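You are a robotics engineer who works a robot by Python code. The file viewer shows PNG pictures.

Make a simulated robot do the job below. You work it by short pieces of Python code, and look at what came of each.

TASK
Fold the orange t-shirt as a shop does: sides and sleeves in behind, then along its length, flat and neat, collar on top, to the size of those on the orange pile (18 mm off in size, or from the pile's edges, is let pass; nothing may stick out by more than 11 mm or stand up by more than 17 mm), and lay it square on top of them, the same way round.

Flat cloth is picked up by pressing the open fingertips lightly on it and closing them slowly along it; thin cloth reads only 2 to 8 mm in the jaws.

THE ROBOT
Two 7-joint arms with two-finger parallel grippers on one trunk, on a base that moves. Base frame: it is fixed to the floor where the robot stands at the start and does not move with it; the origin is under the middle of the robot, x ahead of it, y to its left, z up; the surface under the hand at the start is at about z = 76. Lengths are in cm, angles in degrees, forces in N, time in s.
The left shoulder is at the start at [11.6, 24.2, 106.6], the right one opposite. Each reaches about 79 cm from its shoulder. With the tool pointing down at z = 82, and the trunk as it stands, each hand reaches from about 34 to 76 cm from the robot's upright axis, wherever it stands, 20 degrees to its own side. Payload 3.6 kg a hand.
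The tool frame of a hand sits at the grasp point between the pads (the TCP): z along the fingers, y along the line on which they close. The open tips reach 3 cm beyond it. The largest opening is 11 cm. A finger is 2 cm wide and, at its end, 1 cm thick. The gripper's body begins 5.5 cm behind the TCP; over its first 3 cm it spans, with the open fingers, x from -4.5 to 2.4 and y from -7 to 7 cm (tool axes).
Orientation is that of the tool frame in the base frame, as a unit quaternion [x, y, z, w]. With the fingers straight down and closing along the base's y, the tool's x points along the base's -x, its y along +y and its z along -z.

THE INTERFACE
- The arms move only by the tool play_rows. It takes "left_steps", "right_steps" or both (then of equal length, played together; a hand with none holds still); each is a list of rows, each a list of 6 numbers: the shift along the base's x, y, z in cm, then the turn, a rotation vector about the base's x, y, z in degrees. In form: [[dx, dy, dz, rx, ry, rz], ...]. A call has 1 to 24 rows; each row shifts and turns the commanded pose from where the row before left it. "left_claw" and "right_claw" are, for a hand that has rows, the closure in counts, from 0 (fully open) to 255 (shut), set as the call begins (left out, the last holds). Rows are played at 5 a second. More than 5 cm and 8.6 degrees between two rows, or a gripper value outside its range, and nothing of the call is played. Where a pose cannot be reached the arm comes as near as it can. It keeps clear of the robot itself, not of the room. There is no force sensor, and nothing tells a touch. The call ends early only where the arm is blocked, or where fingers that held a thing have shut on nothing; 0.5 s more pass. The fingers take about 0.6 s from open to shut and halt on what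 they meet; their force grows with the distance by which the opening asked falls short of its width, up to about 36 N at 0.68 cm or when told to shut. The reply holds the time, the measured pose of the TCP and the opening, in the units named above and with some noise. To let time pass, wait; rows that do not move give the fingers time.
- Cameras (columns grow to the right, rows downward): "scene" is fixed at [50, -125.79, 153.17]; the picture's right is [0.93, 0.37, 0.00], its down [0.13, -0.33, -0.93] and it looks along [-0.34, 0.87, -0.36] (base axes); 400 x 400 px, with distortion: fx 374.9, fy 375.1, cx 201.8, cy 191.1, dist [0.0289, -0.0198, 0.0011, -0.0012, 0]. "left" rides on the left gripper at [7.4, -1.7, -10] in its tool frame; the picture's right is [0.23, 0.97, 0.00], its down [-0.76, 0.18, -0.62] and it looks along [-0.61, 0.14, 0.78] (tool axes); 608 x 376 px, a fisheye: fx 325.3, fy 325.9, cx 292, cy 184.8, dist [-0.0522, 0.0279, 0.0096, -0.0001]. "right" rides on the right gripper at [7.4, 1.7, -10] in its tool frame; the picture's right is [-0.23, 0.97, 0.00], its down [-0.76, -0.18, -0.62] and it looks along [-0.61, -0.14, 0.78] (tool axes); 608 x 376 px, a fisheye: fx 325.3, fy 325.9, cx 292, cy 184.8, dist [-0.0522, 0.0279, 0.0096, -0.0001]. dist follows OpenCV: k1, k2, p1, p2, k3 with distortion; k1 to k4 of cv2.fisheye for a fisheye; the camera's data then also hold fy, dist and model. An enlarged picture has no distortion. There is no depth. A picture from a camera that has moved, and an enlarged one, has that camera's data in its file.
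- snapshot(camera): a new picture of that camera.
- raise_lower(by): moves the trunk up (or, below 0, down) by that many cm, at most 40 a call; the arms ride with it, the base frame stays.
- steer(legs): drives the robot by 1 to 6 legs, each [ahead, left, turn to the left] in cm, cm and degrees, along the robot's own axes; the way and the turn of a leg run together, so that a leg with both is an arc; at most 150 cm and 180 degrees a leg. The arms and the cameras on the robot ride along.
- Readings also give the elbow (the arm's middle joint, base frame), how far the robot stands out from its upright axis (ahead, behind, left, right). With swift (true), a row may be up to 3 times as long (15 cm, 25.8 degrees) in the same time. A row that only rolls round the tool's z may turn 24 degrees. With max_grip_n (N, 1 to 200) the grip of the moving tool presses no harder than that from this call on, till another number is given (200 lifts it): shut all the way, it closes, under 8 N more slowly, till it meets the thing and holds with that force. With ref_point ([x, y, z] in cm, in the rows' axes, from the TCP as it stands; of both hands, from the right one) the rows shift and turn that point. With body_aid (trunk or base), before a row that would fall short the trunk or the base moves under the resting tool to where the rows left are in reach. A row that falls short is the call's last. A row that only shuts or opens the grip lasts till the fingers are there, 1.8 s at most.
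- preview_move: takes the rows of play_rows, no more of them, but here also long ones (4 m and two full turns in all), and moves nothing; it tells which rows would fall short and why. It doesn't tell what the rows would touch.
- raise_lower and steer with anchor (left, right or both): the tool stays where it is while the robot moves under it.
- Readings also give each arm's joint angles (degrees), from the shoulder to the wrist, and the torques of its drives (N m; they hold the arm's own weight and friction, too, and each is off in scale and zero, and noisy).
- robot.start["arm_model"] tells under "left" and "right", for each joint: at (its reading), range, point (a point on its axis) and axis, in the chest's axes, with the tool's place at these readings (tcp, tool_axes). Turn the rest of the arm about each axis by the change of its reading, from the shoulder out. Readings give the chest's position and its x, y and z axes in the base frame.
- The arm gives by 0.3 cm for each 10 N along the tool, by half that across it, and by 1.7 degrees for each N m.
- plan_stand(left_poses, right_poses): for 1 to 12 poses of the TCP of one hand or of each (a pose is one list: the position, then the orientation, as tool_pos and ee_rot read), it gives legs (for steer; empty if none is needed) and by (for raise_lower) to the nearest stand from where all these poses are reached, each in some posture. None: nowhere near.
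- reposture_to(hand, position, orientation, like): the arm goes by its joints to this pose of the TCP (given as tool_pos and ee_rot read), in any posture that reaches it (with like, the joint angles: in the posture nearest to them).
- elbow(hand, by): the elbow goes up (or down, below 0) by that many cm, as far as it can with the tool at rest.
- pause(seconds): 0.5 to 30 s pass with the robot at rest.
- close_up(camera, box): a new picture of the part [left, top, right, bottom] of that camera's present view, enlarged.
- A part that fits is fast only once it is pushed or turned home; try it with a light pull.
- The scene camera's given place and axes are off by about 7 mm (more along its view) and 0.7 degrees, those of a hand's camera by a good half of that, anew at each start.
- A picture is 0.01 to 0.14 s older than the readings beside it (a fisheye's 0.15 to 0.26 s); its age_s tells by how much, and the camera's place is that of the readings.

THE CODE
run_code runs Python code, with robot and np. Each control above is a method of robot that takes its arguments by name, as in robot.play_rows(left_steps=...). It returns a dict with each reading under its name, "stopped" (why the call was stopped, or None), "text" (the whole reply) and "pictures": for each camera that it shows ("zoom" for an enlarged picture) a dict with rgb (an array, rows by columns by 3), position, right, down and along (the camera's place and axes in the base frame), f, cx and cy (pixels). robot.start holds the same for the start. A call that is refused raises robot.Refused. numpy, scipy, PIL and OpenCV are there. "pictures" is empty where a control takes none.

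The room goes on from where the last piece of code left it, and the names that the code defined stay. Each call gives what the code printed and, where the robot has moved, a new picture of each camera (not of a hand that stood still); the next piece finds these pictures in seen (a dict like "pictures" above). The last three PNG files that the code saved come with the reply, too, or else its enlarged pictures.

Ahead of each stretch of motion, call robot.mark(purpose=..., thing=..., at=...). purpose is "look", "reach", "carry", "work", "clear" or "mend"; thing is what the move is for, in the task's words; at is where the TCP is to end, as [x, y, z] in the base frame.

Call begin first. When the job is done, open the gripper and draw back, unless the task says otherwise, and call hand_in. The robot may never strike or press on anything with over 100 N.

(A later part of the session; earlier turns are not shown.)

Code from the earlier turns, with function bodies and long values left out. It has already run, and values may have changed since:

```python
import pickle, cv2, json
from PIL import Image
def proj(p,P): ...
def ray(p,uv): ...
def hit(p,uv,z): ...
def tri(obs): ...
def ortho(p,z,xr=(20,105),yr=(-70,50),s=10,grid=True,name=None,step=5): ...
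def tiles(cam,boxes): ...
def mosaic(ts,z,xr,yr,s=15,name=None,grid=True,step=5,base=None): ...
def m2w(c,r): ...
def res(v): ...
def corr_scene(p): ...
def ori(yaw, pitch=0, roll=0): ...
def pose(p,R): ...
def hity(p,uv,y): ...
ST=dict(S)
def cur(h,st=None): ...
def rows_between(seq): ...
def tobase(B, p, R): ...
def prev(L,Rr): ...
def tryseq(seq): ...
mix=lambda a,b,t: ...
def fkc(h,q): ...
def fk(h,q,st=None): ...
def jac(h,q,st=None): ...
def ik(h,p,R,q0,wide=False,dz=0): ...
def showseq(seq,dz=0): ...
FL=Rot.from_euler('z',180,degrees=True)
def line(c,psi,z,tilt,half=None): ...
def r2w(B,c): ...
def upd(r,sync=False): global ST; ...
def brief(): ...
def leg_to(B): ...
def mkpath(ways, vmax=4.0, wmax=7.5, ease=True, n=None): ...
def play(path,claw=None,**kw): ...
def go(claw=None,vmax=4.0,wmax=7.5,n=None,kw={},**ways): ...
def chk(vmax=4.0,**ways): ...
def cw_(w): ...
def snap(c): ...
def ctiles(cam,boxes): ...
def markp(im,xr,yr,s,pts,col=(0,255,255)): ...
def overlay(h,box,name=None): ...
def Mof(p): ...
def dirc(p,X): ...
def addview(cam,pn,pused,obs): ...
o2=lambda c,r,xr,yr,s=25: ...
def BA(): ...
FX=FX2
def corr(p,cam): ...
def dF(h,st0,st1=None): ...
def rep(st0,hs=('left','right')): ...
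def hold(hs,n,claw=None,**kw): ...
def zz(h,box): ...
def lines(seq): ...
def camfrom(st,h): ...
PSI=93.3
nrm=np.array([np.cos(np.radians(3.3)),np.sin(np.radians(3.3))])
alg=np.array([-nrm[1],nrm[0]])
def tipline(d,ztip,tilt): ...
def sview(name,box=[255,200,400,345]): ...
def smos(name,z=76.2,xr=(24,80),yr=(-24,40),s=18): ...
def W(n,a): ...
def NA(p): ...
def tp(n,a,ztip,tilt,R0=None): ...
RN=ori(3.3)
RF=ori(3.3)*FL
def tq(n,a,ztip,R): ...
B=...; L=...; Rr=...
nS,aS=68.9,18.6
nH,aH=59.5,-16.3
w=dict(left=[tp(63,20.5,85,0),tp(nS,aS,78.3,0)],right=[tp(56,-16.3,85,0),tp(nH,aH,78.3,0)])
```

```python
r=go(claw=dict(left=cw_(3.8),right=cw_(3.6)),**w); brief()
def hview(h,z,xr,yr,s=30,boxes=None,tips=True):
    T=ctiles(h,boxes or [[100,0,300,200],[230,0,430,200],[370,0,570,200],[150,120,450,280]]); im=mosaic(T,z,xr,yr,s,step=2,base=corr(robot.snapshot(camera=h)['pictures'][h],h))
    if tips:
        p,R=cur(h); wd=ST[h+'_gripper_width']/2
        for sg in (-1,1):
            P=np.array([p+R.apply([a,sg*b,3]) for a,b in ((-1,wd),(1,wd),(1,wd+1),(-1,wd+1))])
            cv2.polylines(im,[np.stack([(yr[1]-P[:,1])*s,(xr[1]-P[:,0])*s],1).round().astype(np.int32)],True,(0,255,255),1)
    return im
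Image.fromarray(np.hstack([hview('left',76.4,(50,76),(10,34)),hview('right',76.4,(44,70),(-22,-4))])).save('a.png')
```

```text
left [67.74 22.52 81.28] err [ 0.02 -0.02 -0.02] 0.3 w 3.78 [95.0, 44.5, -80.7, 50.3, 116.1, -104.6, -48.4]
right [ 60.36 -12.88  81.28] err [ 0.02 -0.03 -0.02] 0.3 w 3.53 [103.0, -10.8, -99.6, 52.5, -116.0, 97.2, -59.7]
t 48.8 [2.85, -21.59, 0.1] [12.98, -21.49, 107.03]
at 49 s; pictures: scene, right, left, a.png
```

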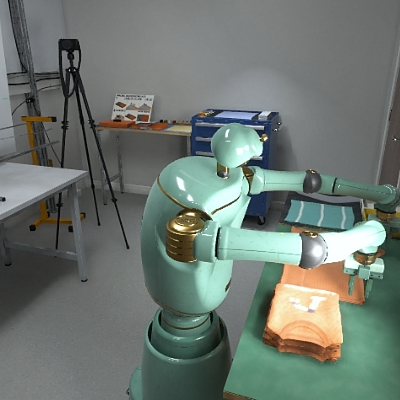

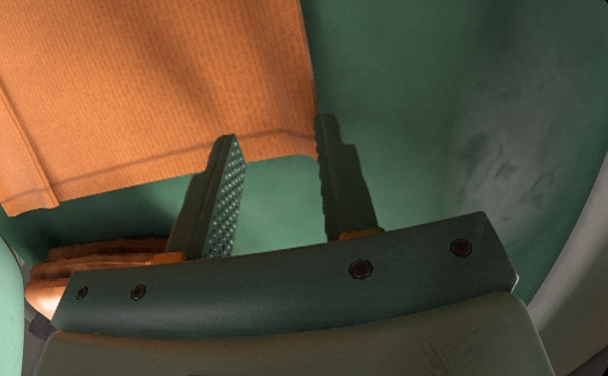

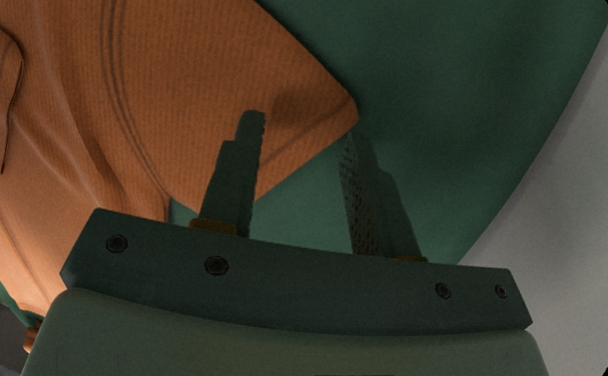

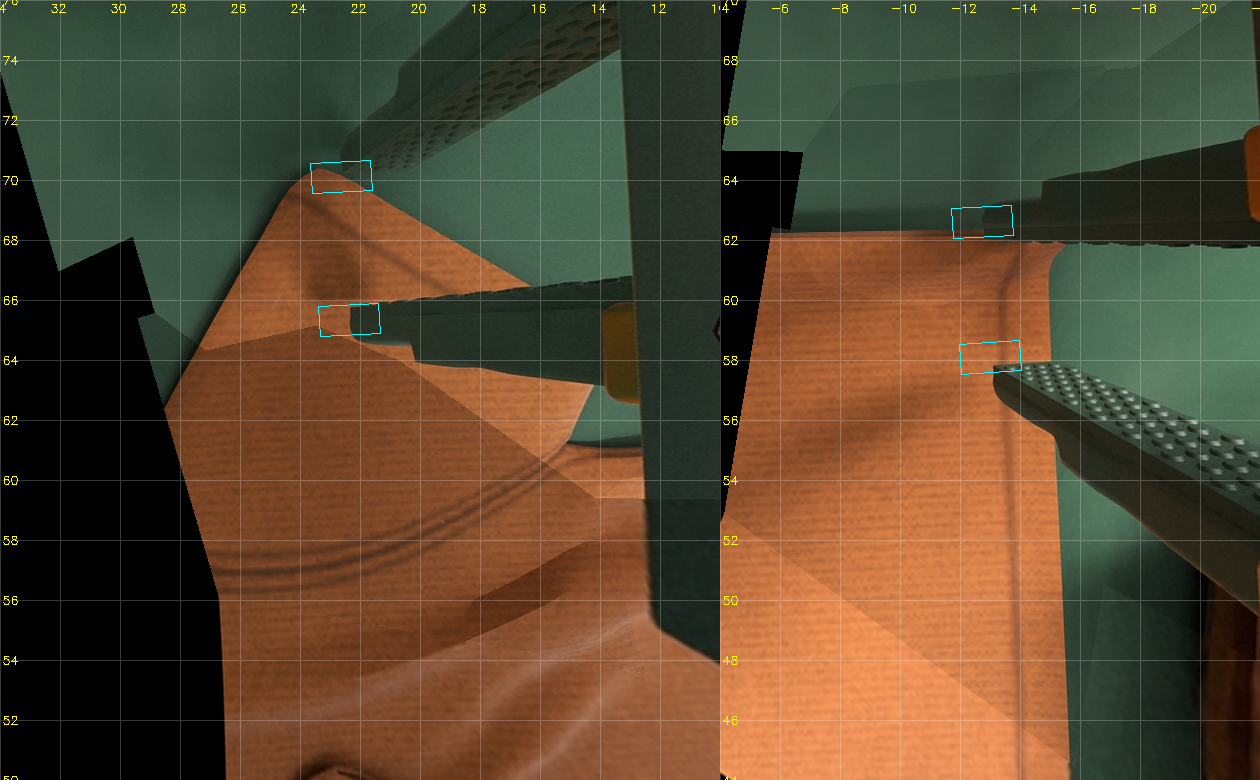

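```python
nS,aS=68.5,18.9; nH,aH=59.1,-16.3
ref=ST
go(left=[tp(nS,aS,76.12,0)],right=[tp(nH,aH,76.12,0)],n=3); rep(ref)
robot.mark(purpose='work',thing='orange t-shirt sleeve and side',at=[66.5,22.7,79.2])
pth={'left':[tp(nS-0.9*t,aS,76.12,0) for t in np.linspace(0,1,10)],'right':[tp(nH-1.3*t,aH,76.12,0) for t in np.linspace(0,1,10)]}
r=play(pth,dict(left=255,right=255),max_grip_n=7); rep(ref)
r=hold(['left','right'],1,dict(left=255,right=255),max_grip_n=20); rep(ref)
Image.fromarray(np.hstack([np.clip(zz('left',[200,20,420,220])*1.5,0,255).astype(np.uint8),zz('right',[170,20,390,220])])).save('a.png')
sview('b.png')
```

```text
left cmd z 79.12 err [ 0.06 -0.06  0.19] rot [-0.2 -0.3  0. ] dF [ 1.5 -0.1  4.1] w 3.78 [11.23, 1.53, 3.51, -0.09, 0.02, -0.23, 0.08]
right cmd z 79.12 err [ 0.11 -0.02  0.25] rot [ 0.2 -0.1  0. ] dF [ 0.3 -1.4  6.5] w 3.53 [13.51, -0.54, 4.42, -1.14, -0.12, 0.35, -0.1]
left cmd z 79.12 err [ 0.04 -0.05  0.19] rot [-0.2 -0.   0.1] dF [0.7 0.1 3. ] w 0.47 [12.1, 1.25, 3.71, -0.02, 0.16, -0.1, 0.03]
right cmd z 79.12 err [ 0.07 -0.03  0.24] rot [ 0.3 -0.3  0.3] dF [1.7 0.1 5.2] w 0.29 [13.56, 0.16, 4.8, -0.46, -0.06, 0.29, -0.04]
left cmd z 79.12 err [ 0.01 -0.06  0.19] rot [-0.1 -0.2  0.1] dF [-0.7 -0.6  5.9] w 0.4 [10.69, 1.33, 3.79, -0.44, 0.11, -0.05, 0.12]
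right cmd z 79.12 err [ 0.06 -0.03  0.24] rot [ 0.3 -0.2 -0.1] dF [ 1.7 -0.1  5.1] w 0.29 [13.66, -0.13, 4.73, -0.65, 0.02, 0.43, -0.08]
at 53 s; pictures: scene, right, left, a.png, b.png
```

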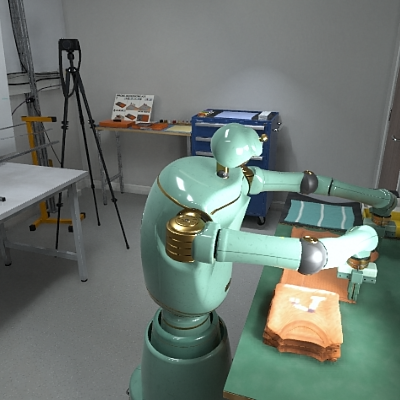

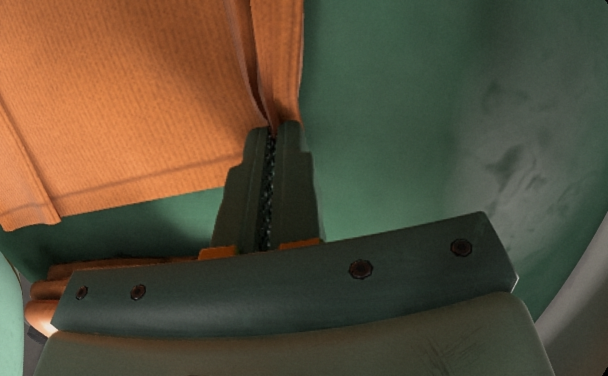

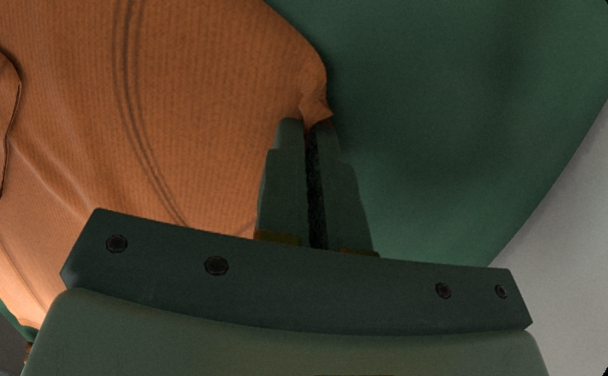

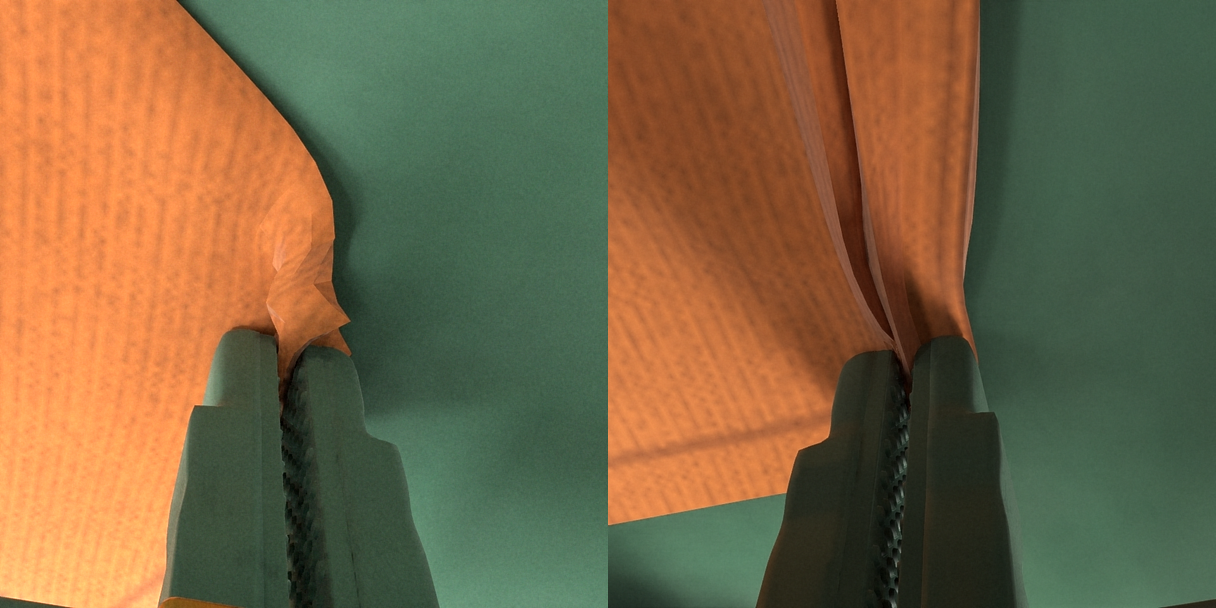

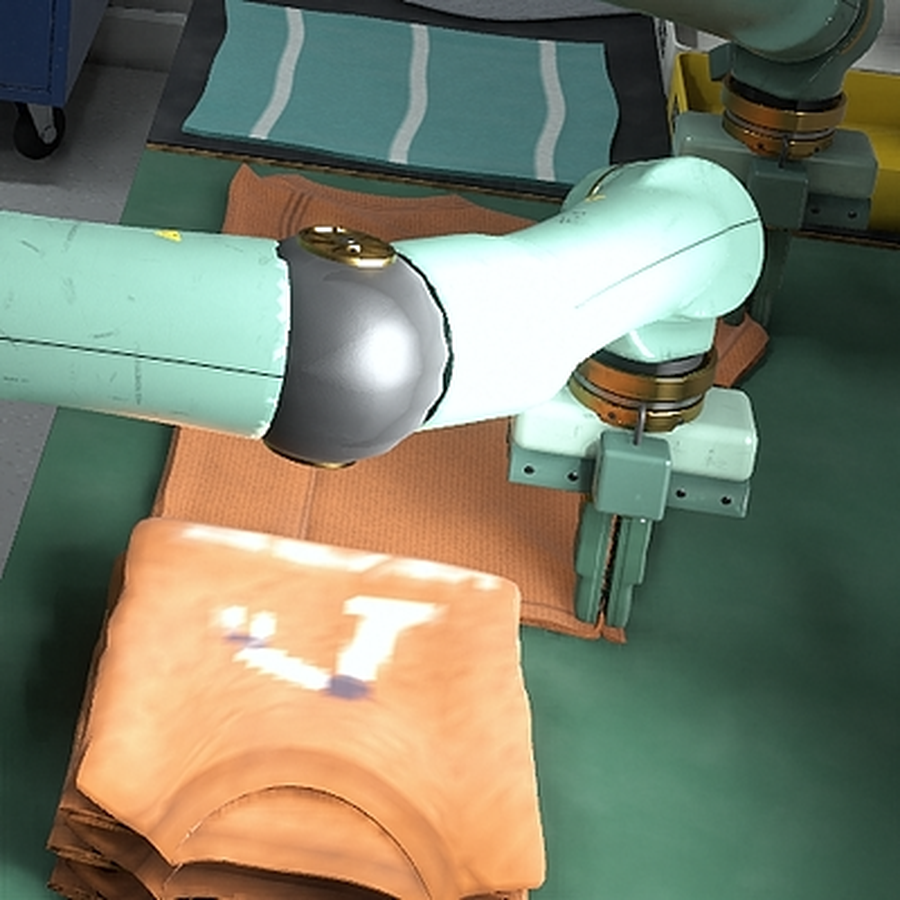

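```python
NF=53.8
def arc(th):
    c,s=np.cos(np.radians(th)),np.sin(np.radians(th)); f=th/180
    return tp(NF+13.7*c+0.2*f,aS,76.3+1.3*f+12.0*s,16*f), tp(NF+3.9*c+0.4*f,aH,76.3+1.2*f+3.3*s,28*f)
A=[arc(t) for t in (20,45,70,95,120,145)]; w=dict(left=[a for a,b in A],right=[b for a,b in A])
A2=A+[arc(180)]; print(prev([a for a,b in A2],[b for a,b in A2])['text'][:400])
robot.mark(purpose='work',thing='orange t-shirt sleeve and side',at=[38.4,21.1,80.5])
r=go(vmax=2.4,**w); brief(); sview('b.png')
Image.fromarray(zz('scene',[320,275,370,325])).resize((800,800),Image.LANCZOS).save('c.png')
```

```text
every row is in reach
left [40.89 21.25 87.12] err [-0.02 -0.04 -0.03] 0.2 w 0.4 [97.3, 103.3, -84.8, 135.0, 108.5, -90.7, -27.0]
right [ 50.71 -13.45  81.97] err [ 0.08 -0.04  0.04] 0.3 w 0.29 [107.1, -1.8, -104.0, 99.3, -142.3, 95.6, -16.4]
t 56.9 [2.85, -21.59, 0.1] [12.98, -21.48, 107.05]
at 57 s; pictures: scene, right, left, b.png, c.png
```

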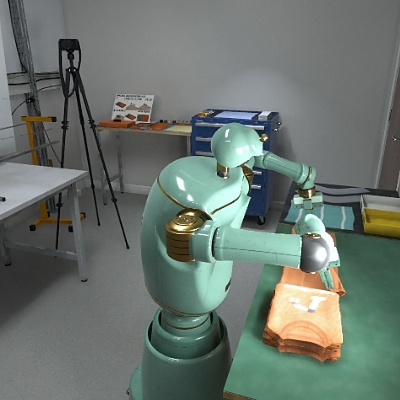

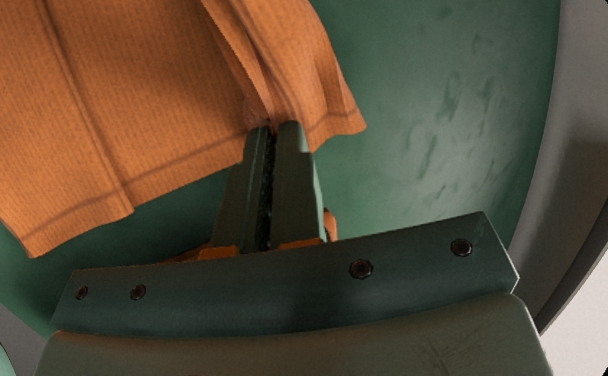

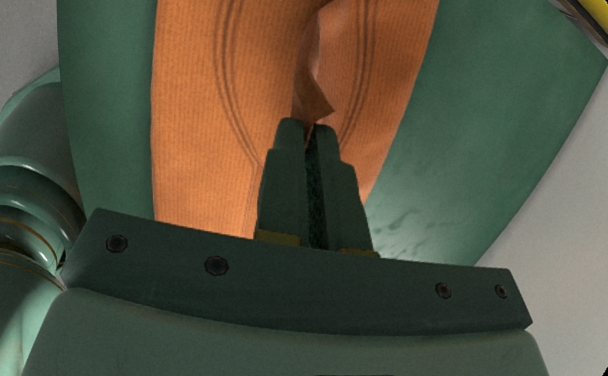

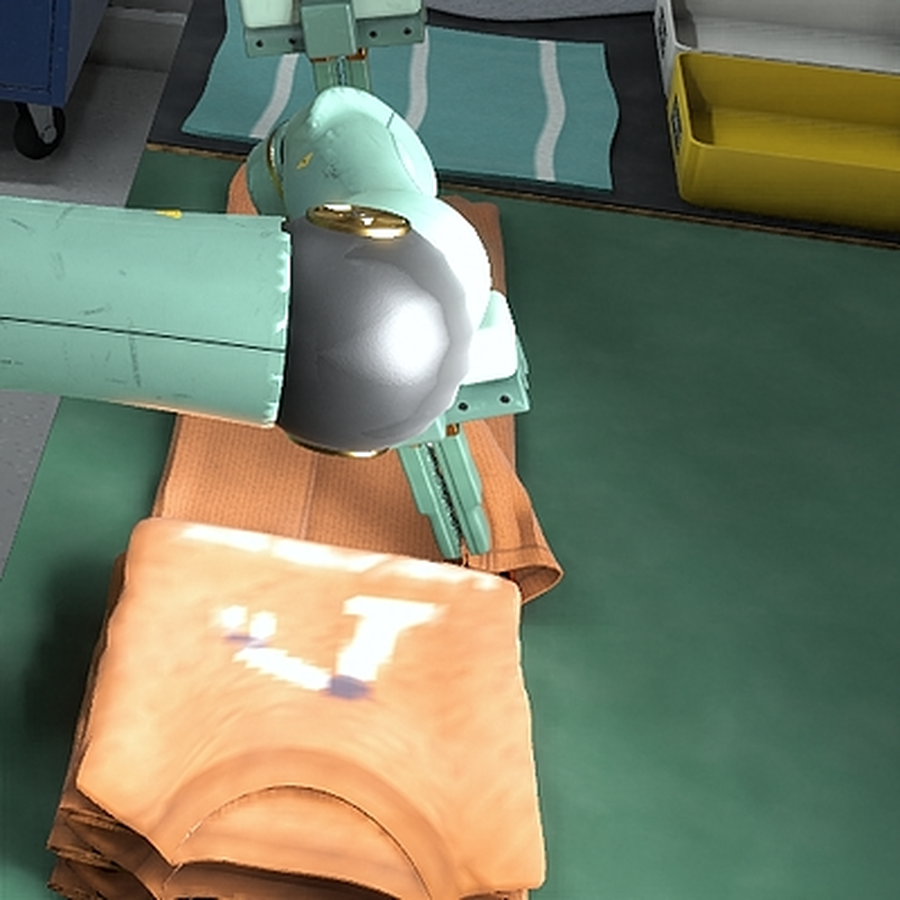

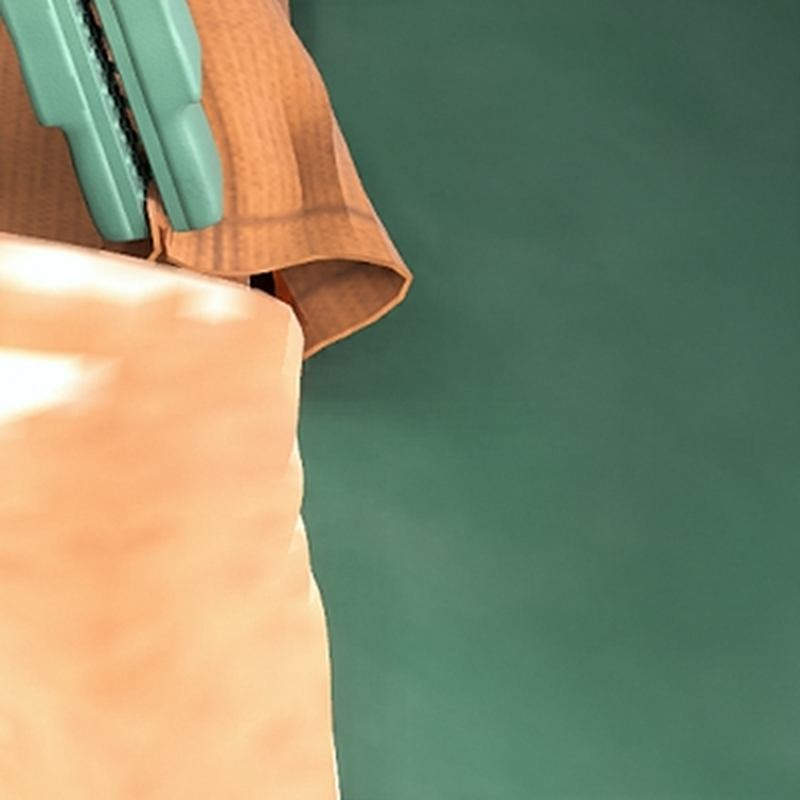

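```python
Image.fromarray(np.hstack([zz('right',[150,0,420,200]),zz('left',[130,0,470,260])])).save('b.png')
Image.fromarray(np.hstack([hview('left',76.8,(30,60),(4,36),tips=False),hview('right',76.8,(30,60),(-22,2),tips=False)])).save('a.png')
```

```text
at 57 s; pictures: b.png, a.png
```

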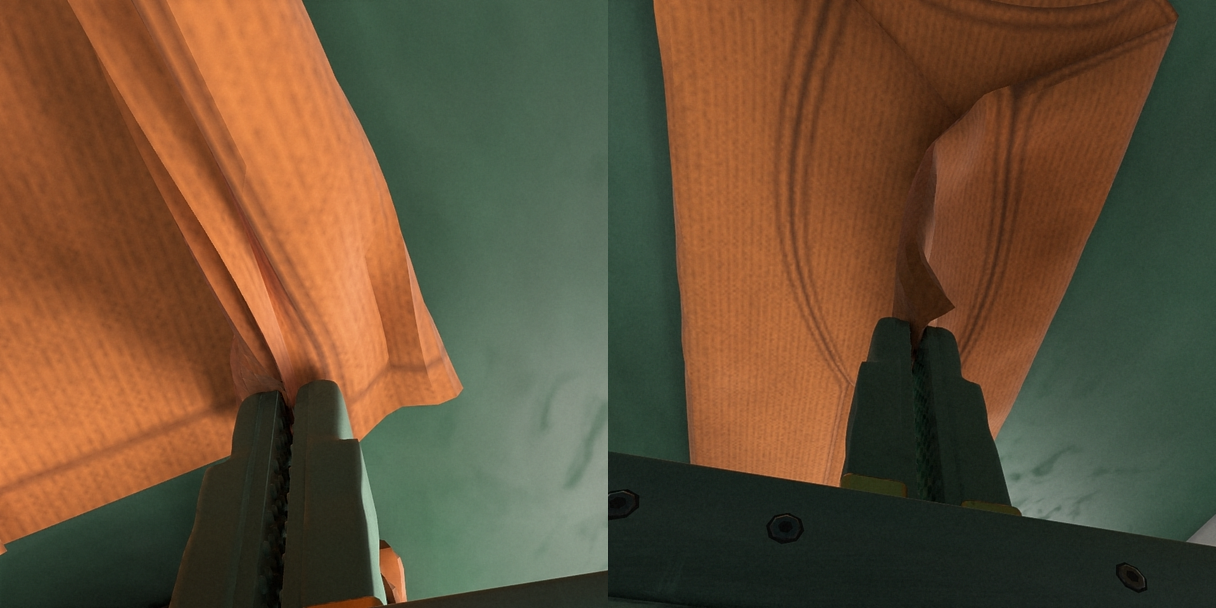

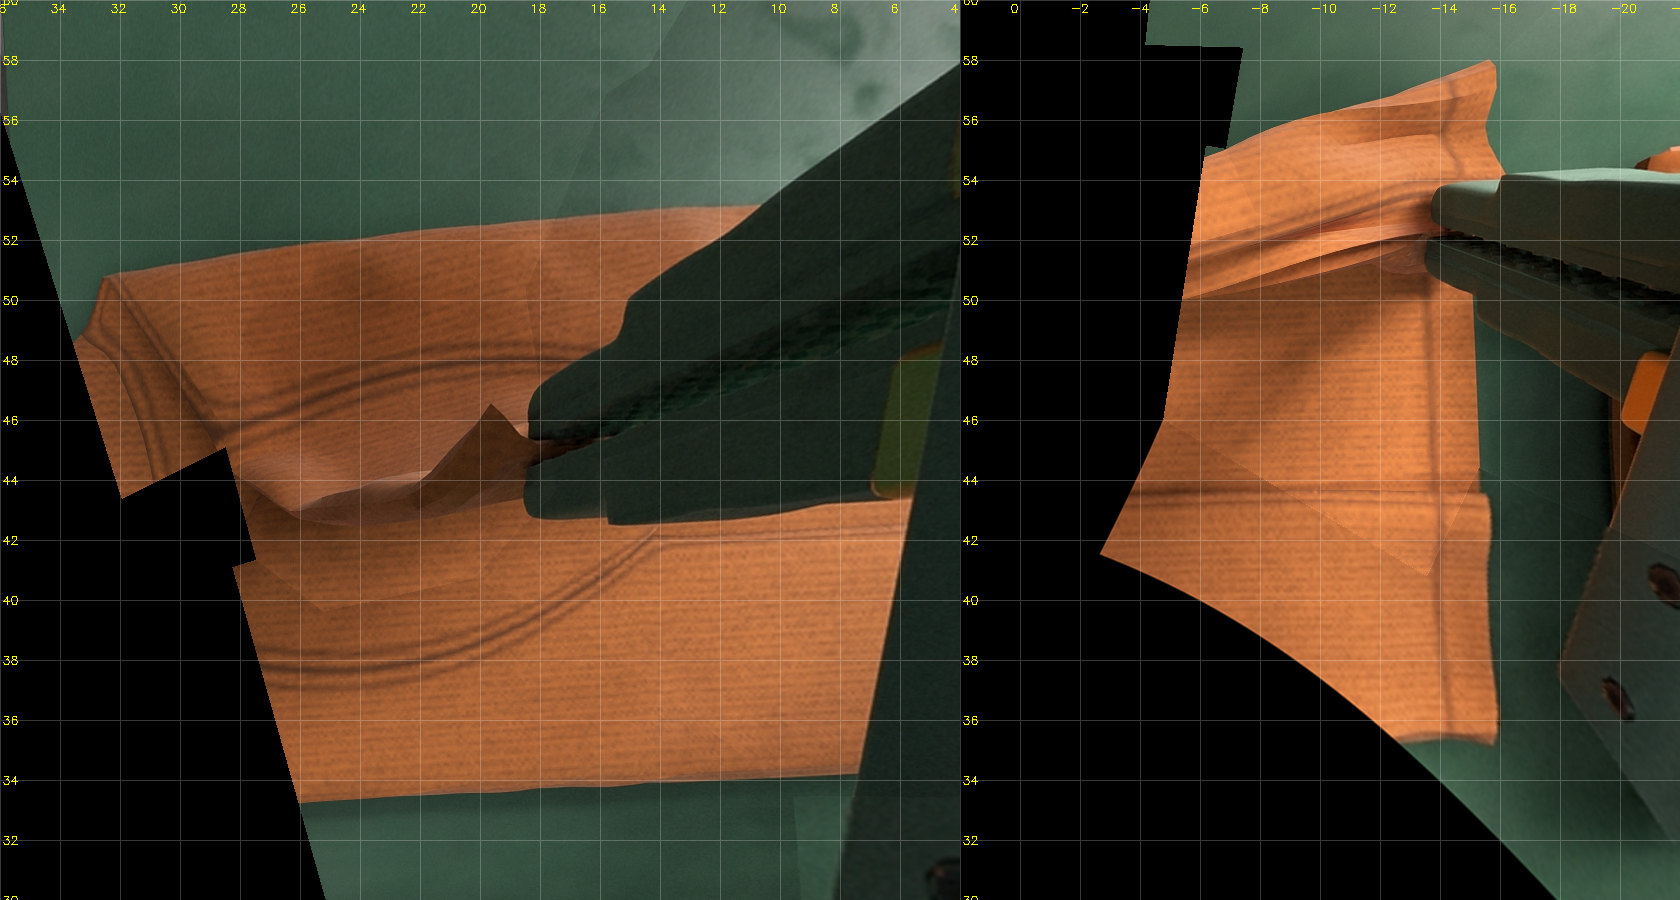

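```python
w=dict(left=[tp(41.4,19.1,80.8,15),tp(40.9,19.3,78.3,16)],right=[tp(48.3,aH,79.0,26),tp(45.8,aH,78.2,28)]); chk(**w)
r=go(vmax=1.6,**w); brief(); sview('c.png')
Image.fromarray(np.hstack([zz('right',[150,0,470,220]),zz('left',[130,0,470,260])])).save('b.png')
Image.fromarray(np.hstack([hview('left',76.8,(30,60),(4,36),tips=False),hview('right',76.8,(30,60),(-22,2),tips=False)])).save('a.png')
```

```text
2 rows: every row is in reach
left [38.93 21.51 81.23] err [ 0.03 -0.06  0.05] 0.4 w 0.4 [96.6, 106.9, -99.3, 137.3, 89.0, -74.3, -31.0]
right [ 45.31 -13.77  80.86] err [ 0.05 -0.05  0.01] 0.3 w 0.29 [109.7, -5.7, -109.7, 110.4, -149.3, 98.4, -1.0]
t 59.1 [2.85, -21.59, 0.1] [12.95, -21.51, 107.13]
at 59 s; pictures: scene, right, left, c.png, b.png, a.png
```

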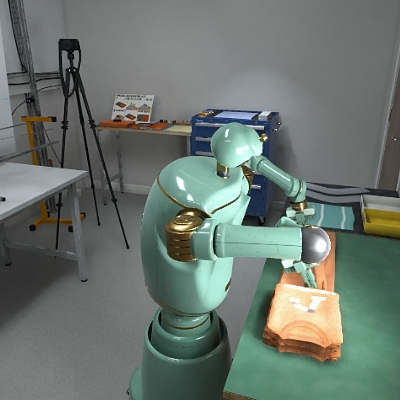

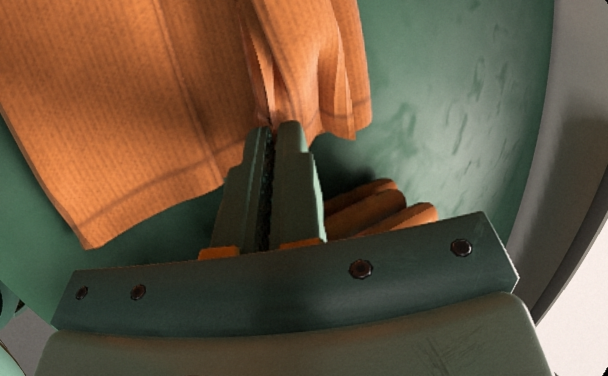

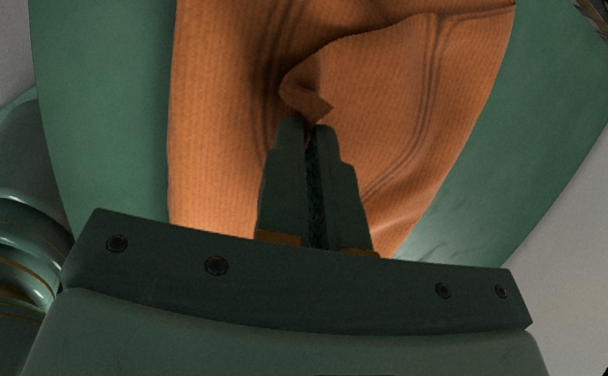

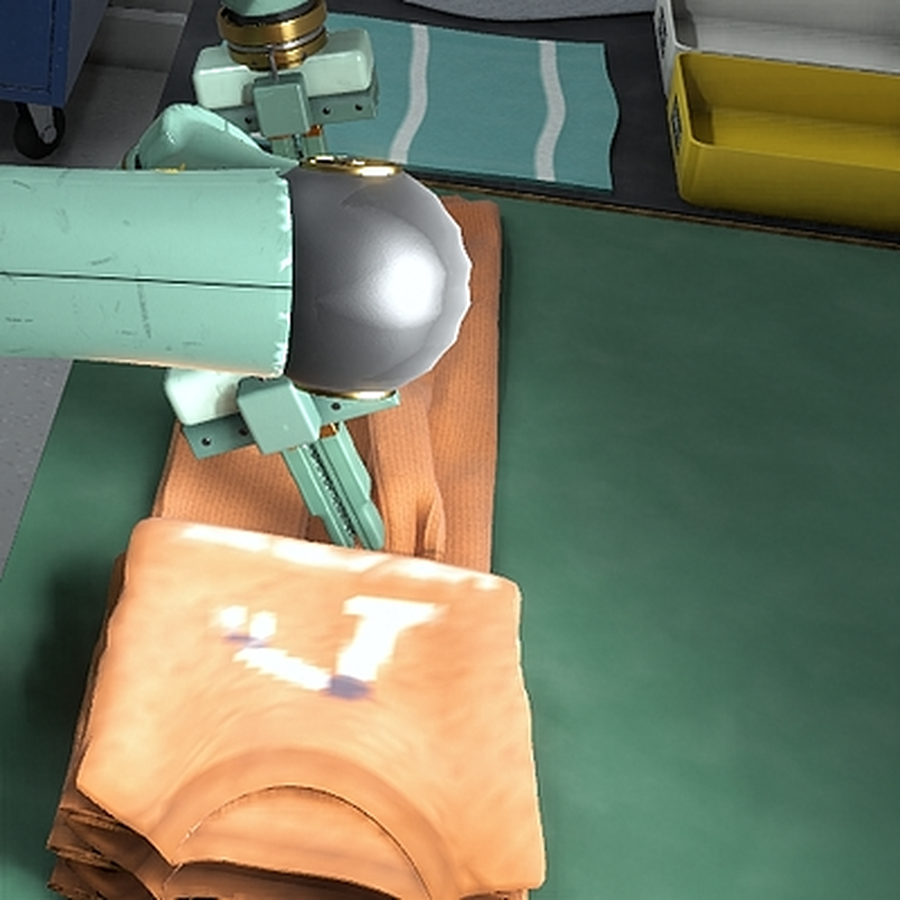

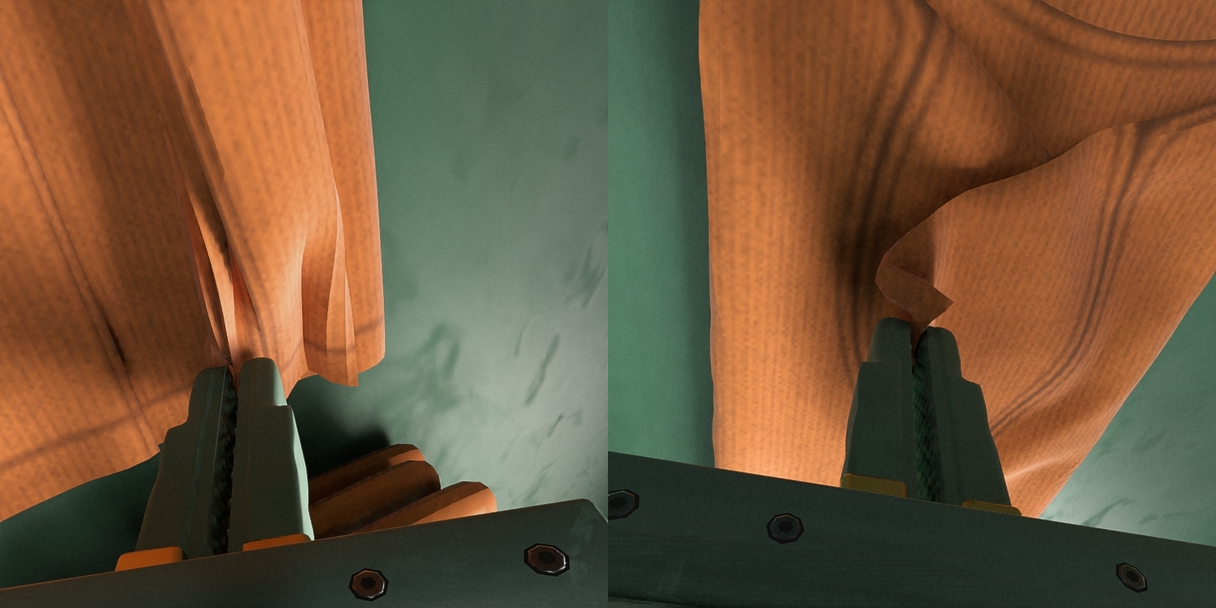

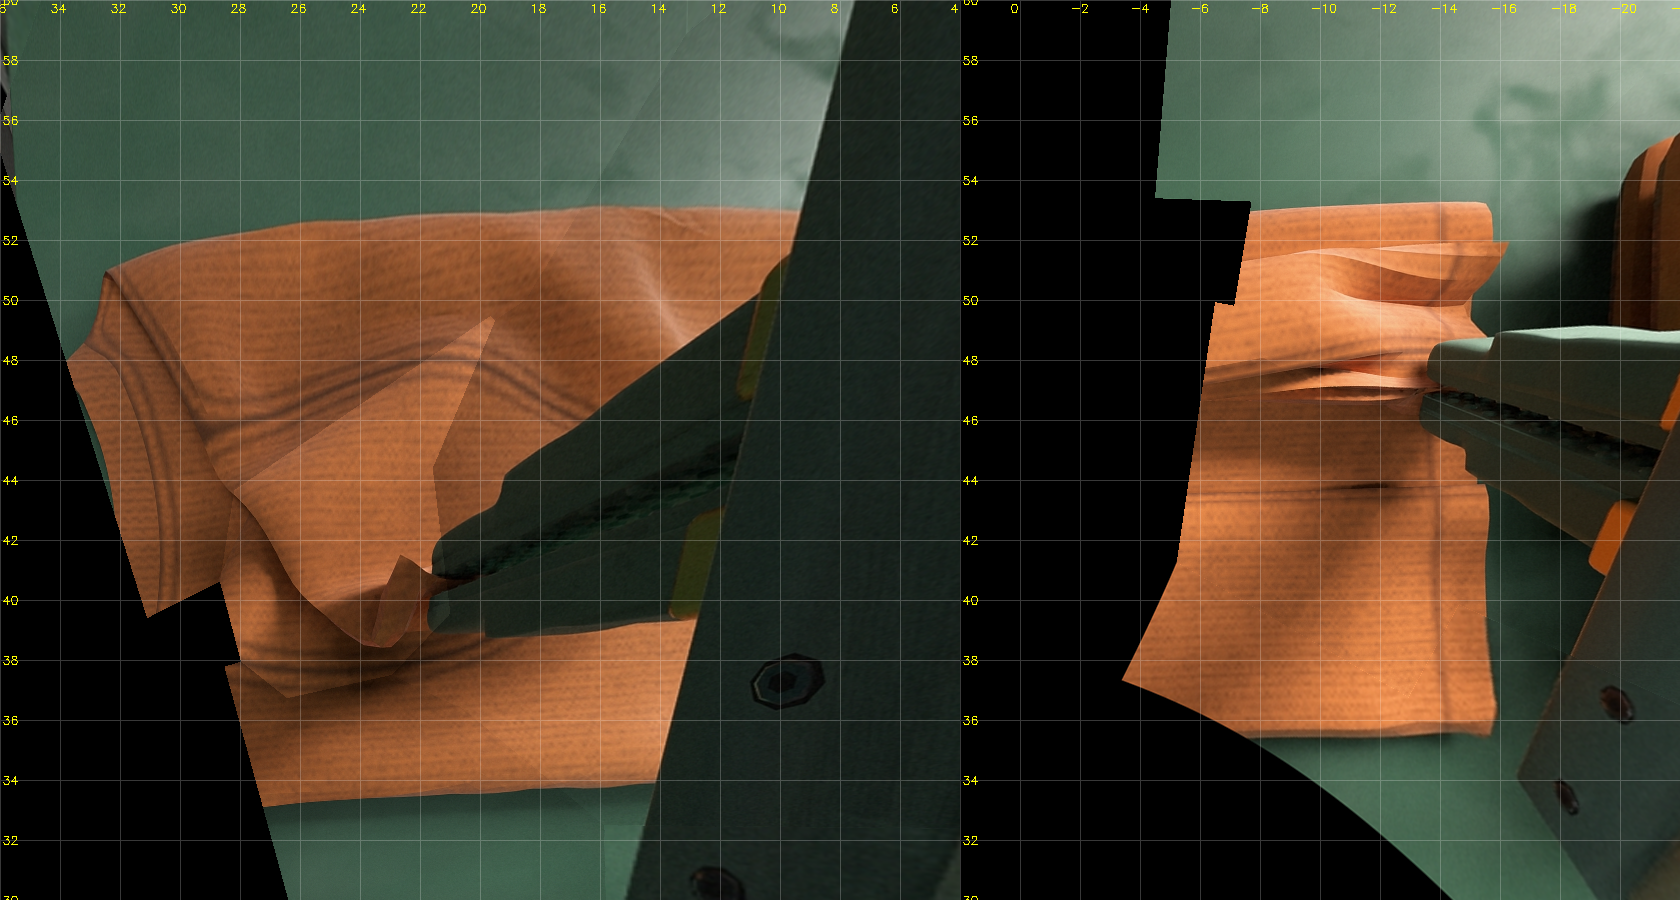

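```python
robot.mark(purpose='mend',thing='orange t-shirt side',at=[49.2,-13.5,81.2])
r=go(vmax=1.5,right=[tp(48.2,aH,79.3,26),tp(50.0,aH,78.8,24)]); brief(); sview('c.png')
Image.fromarray(np.hstack([zz('right',[150,0,470,220]),zz('left',[130,0,470,260])])).save('b.png')
Image.fromarray(np.hstack([hview('left',76.8,(30,60),(4,36),tips=False),hview('right',76.8,(30,60),(-22,2),tips=False)])).save('a.png')
```

```text
left [38.94 21.5  81.24] err [ 0.04 -0.07  0.06] 0.4 w 0.4 [96.6, 106.9, -99.3, 137.3, 89.0, -74.4, -31.0]
right [ 49.68 -13.47  81.52] err [ 0.04 -0.   -0.02] 0.0 w 0.29 [109.2, -3.1, -107.1, 101.6, -142.1, 93.6, -11.0]
t 60.4 [2.85, -21.59, 0.1] [12.95, -21.51, 107.13]
at 61 s; pictures: scene, right, c.png, b.png, a.png
```

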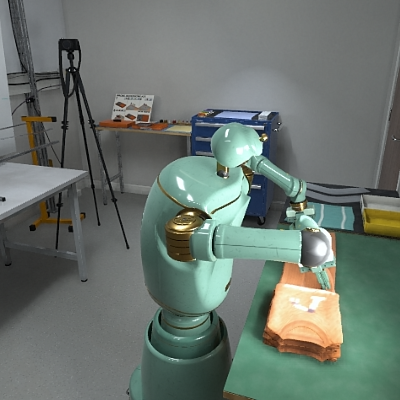

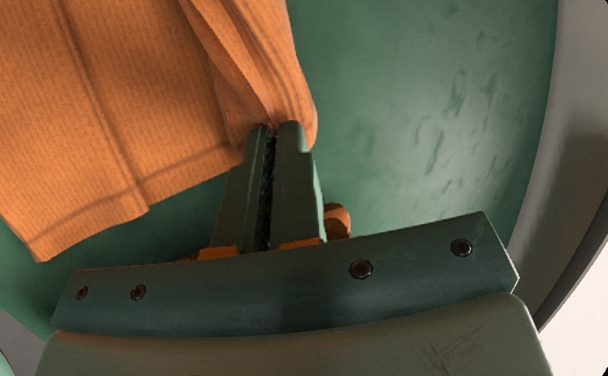

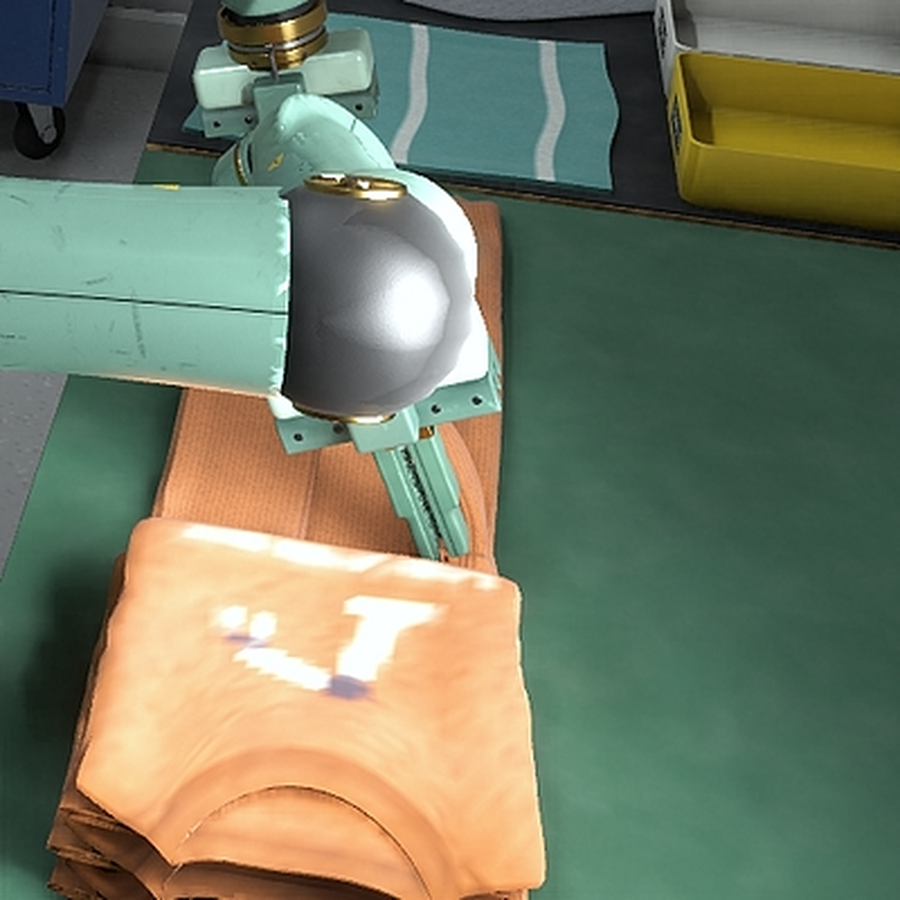

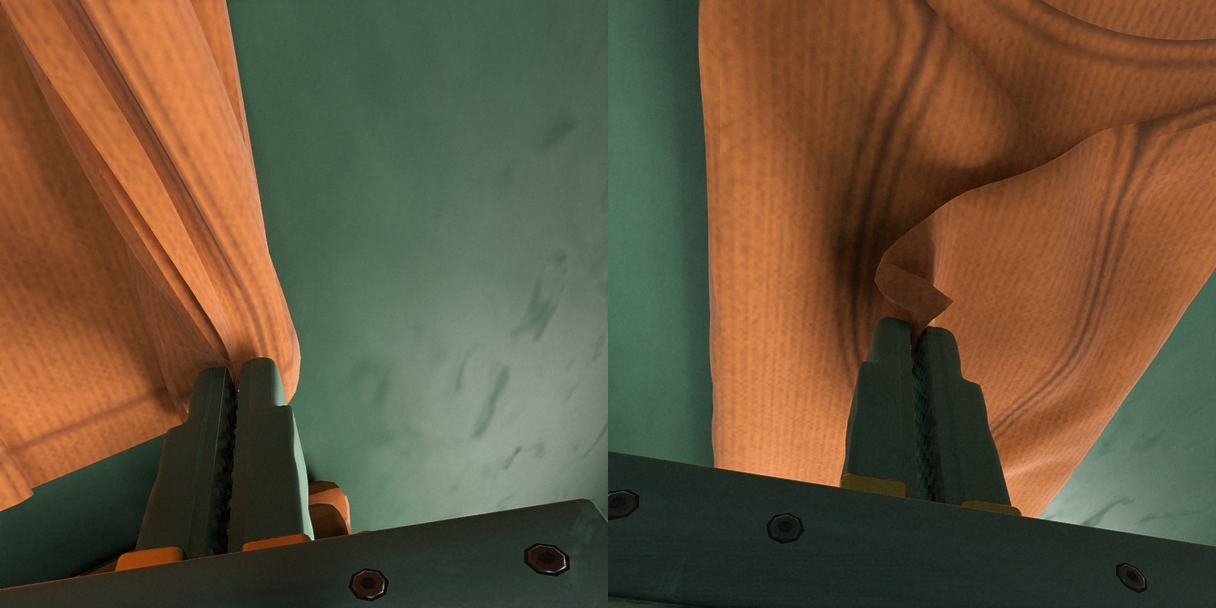

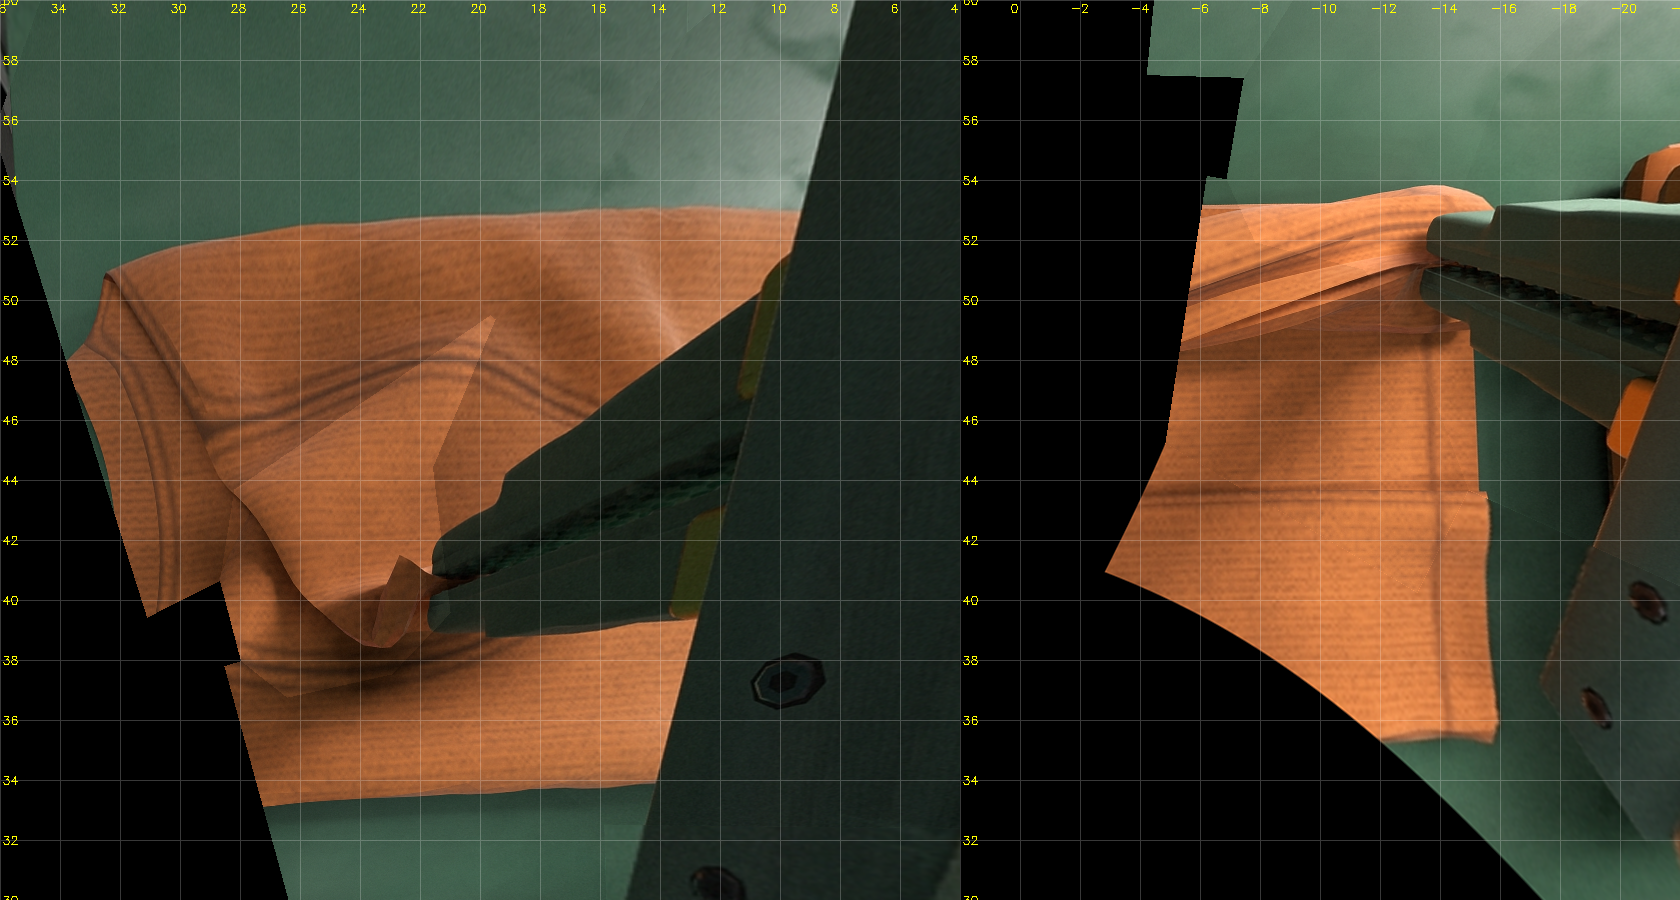

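```python
r=go(vmax=2,right=[tp(48,aH,78.8,26),tp(46.0,aH,78.1,28)])
robot.mark(purpose='clear',thing='orange t-shirt sleeve and side',at=[38,21.5,88])
r=hold(['left','right'],1,dict(left=cw_(3.0),right=cw_(3.0)))
w=dict(left=[tp(38.6,19.3,78.2,9),tp(37.5,19.3,80.5,4),tp(39,17,87,0)],right=[tp(43,aH,77.9,24),tp(41.8,aH,80.5,15),tp(44,-15,86,0)]); chk(**w)
r=go(vmax=2.5,**w); brief(); sview('c.png')
Image.fromarray(np.hstack([hview('left',76.8,(30,60),(4,36),tips=False),hview('right',76.8,(30,60),(-22,2),tips=False)])).save('a.png')
```

```text
6 rows: every row is in reach
left [37.9  19.17 90.01] err [-0.06 -0.05  0.01] 0.1 w 2.99 [96.2, 98.9, -76.0, 135.0, 131.3, -112.6, -13.6]
right [ 44.85 -12.47  89.04] err [ 0.06 -0.03  0.04] 0.3 w 2.99 [112.2, -2.5, -93.6, 95.3, -115.7, 103.0, -28.3]
t 64.9 [2.85, -21.59, 0.1] [12.93, -21.51, 107.15]
at 65 s; pictures: scene, right, left, c.png, a.png
```

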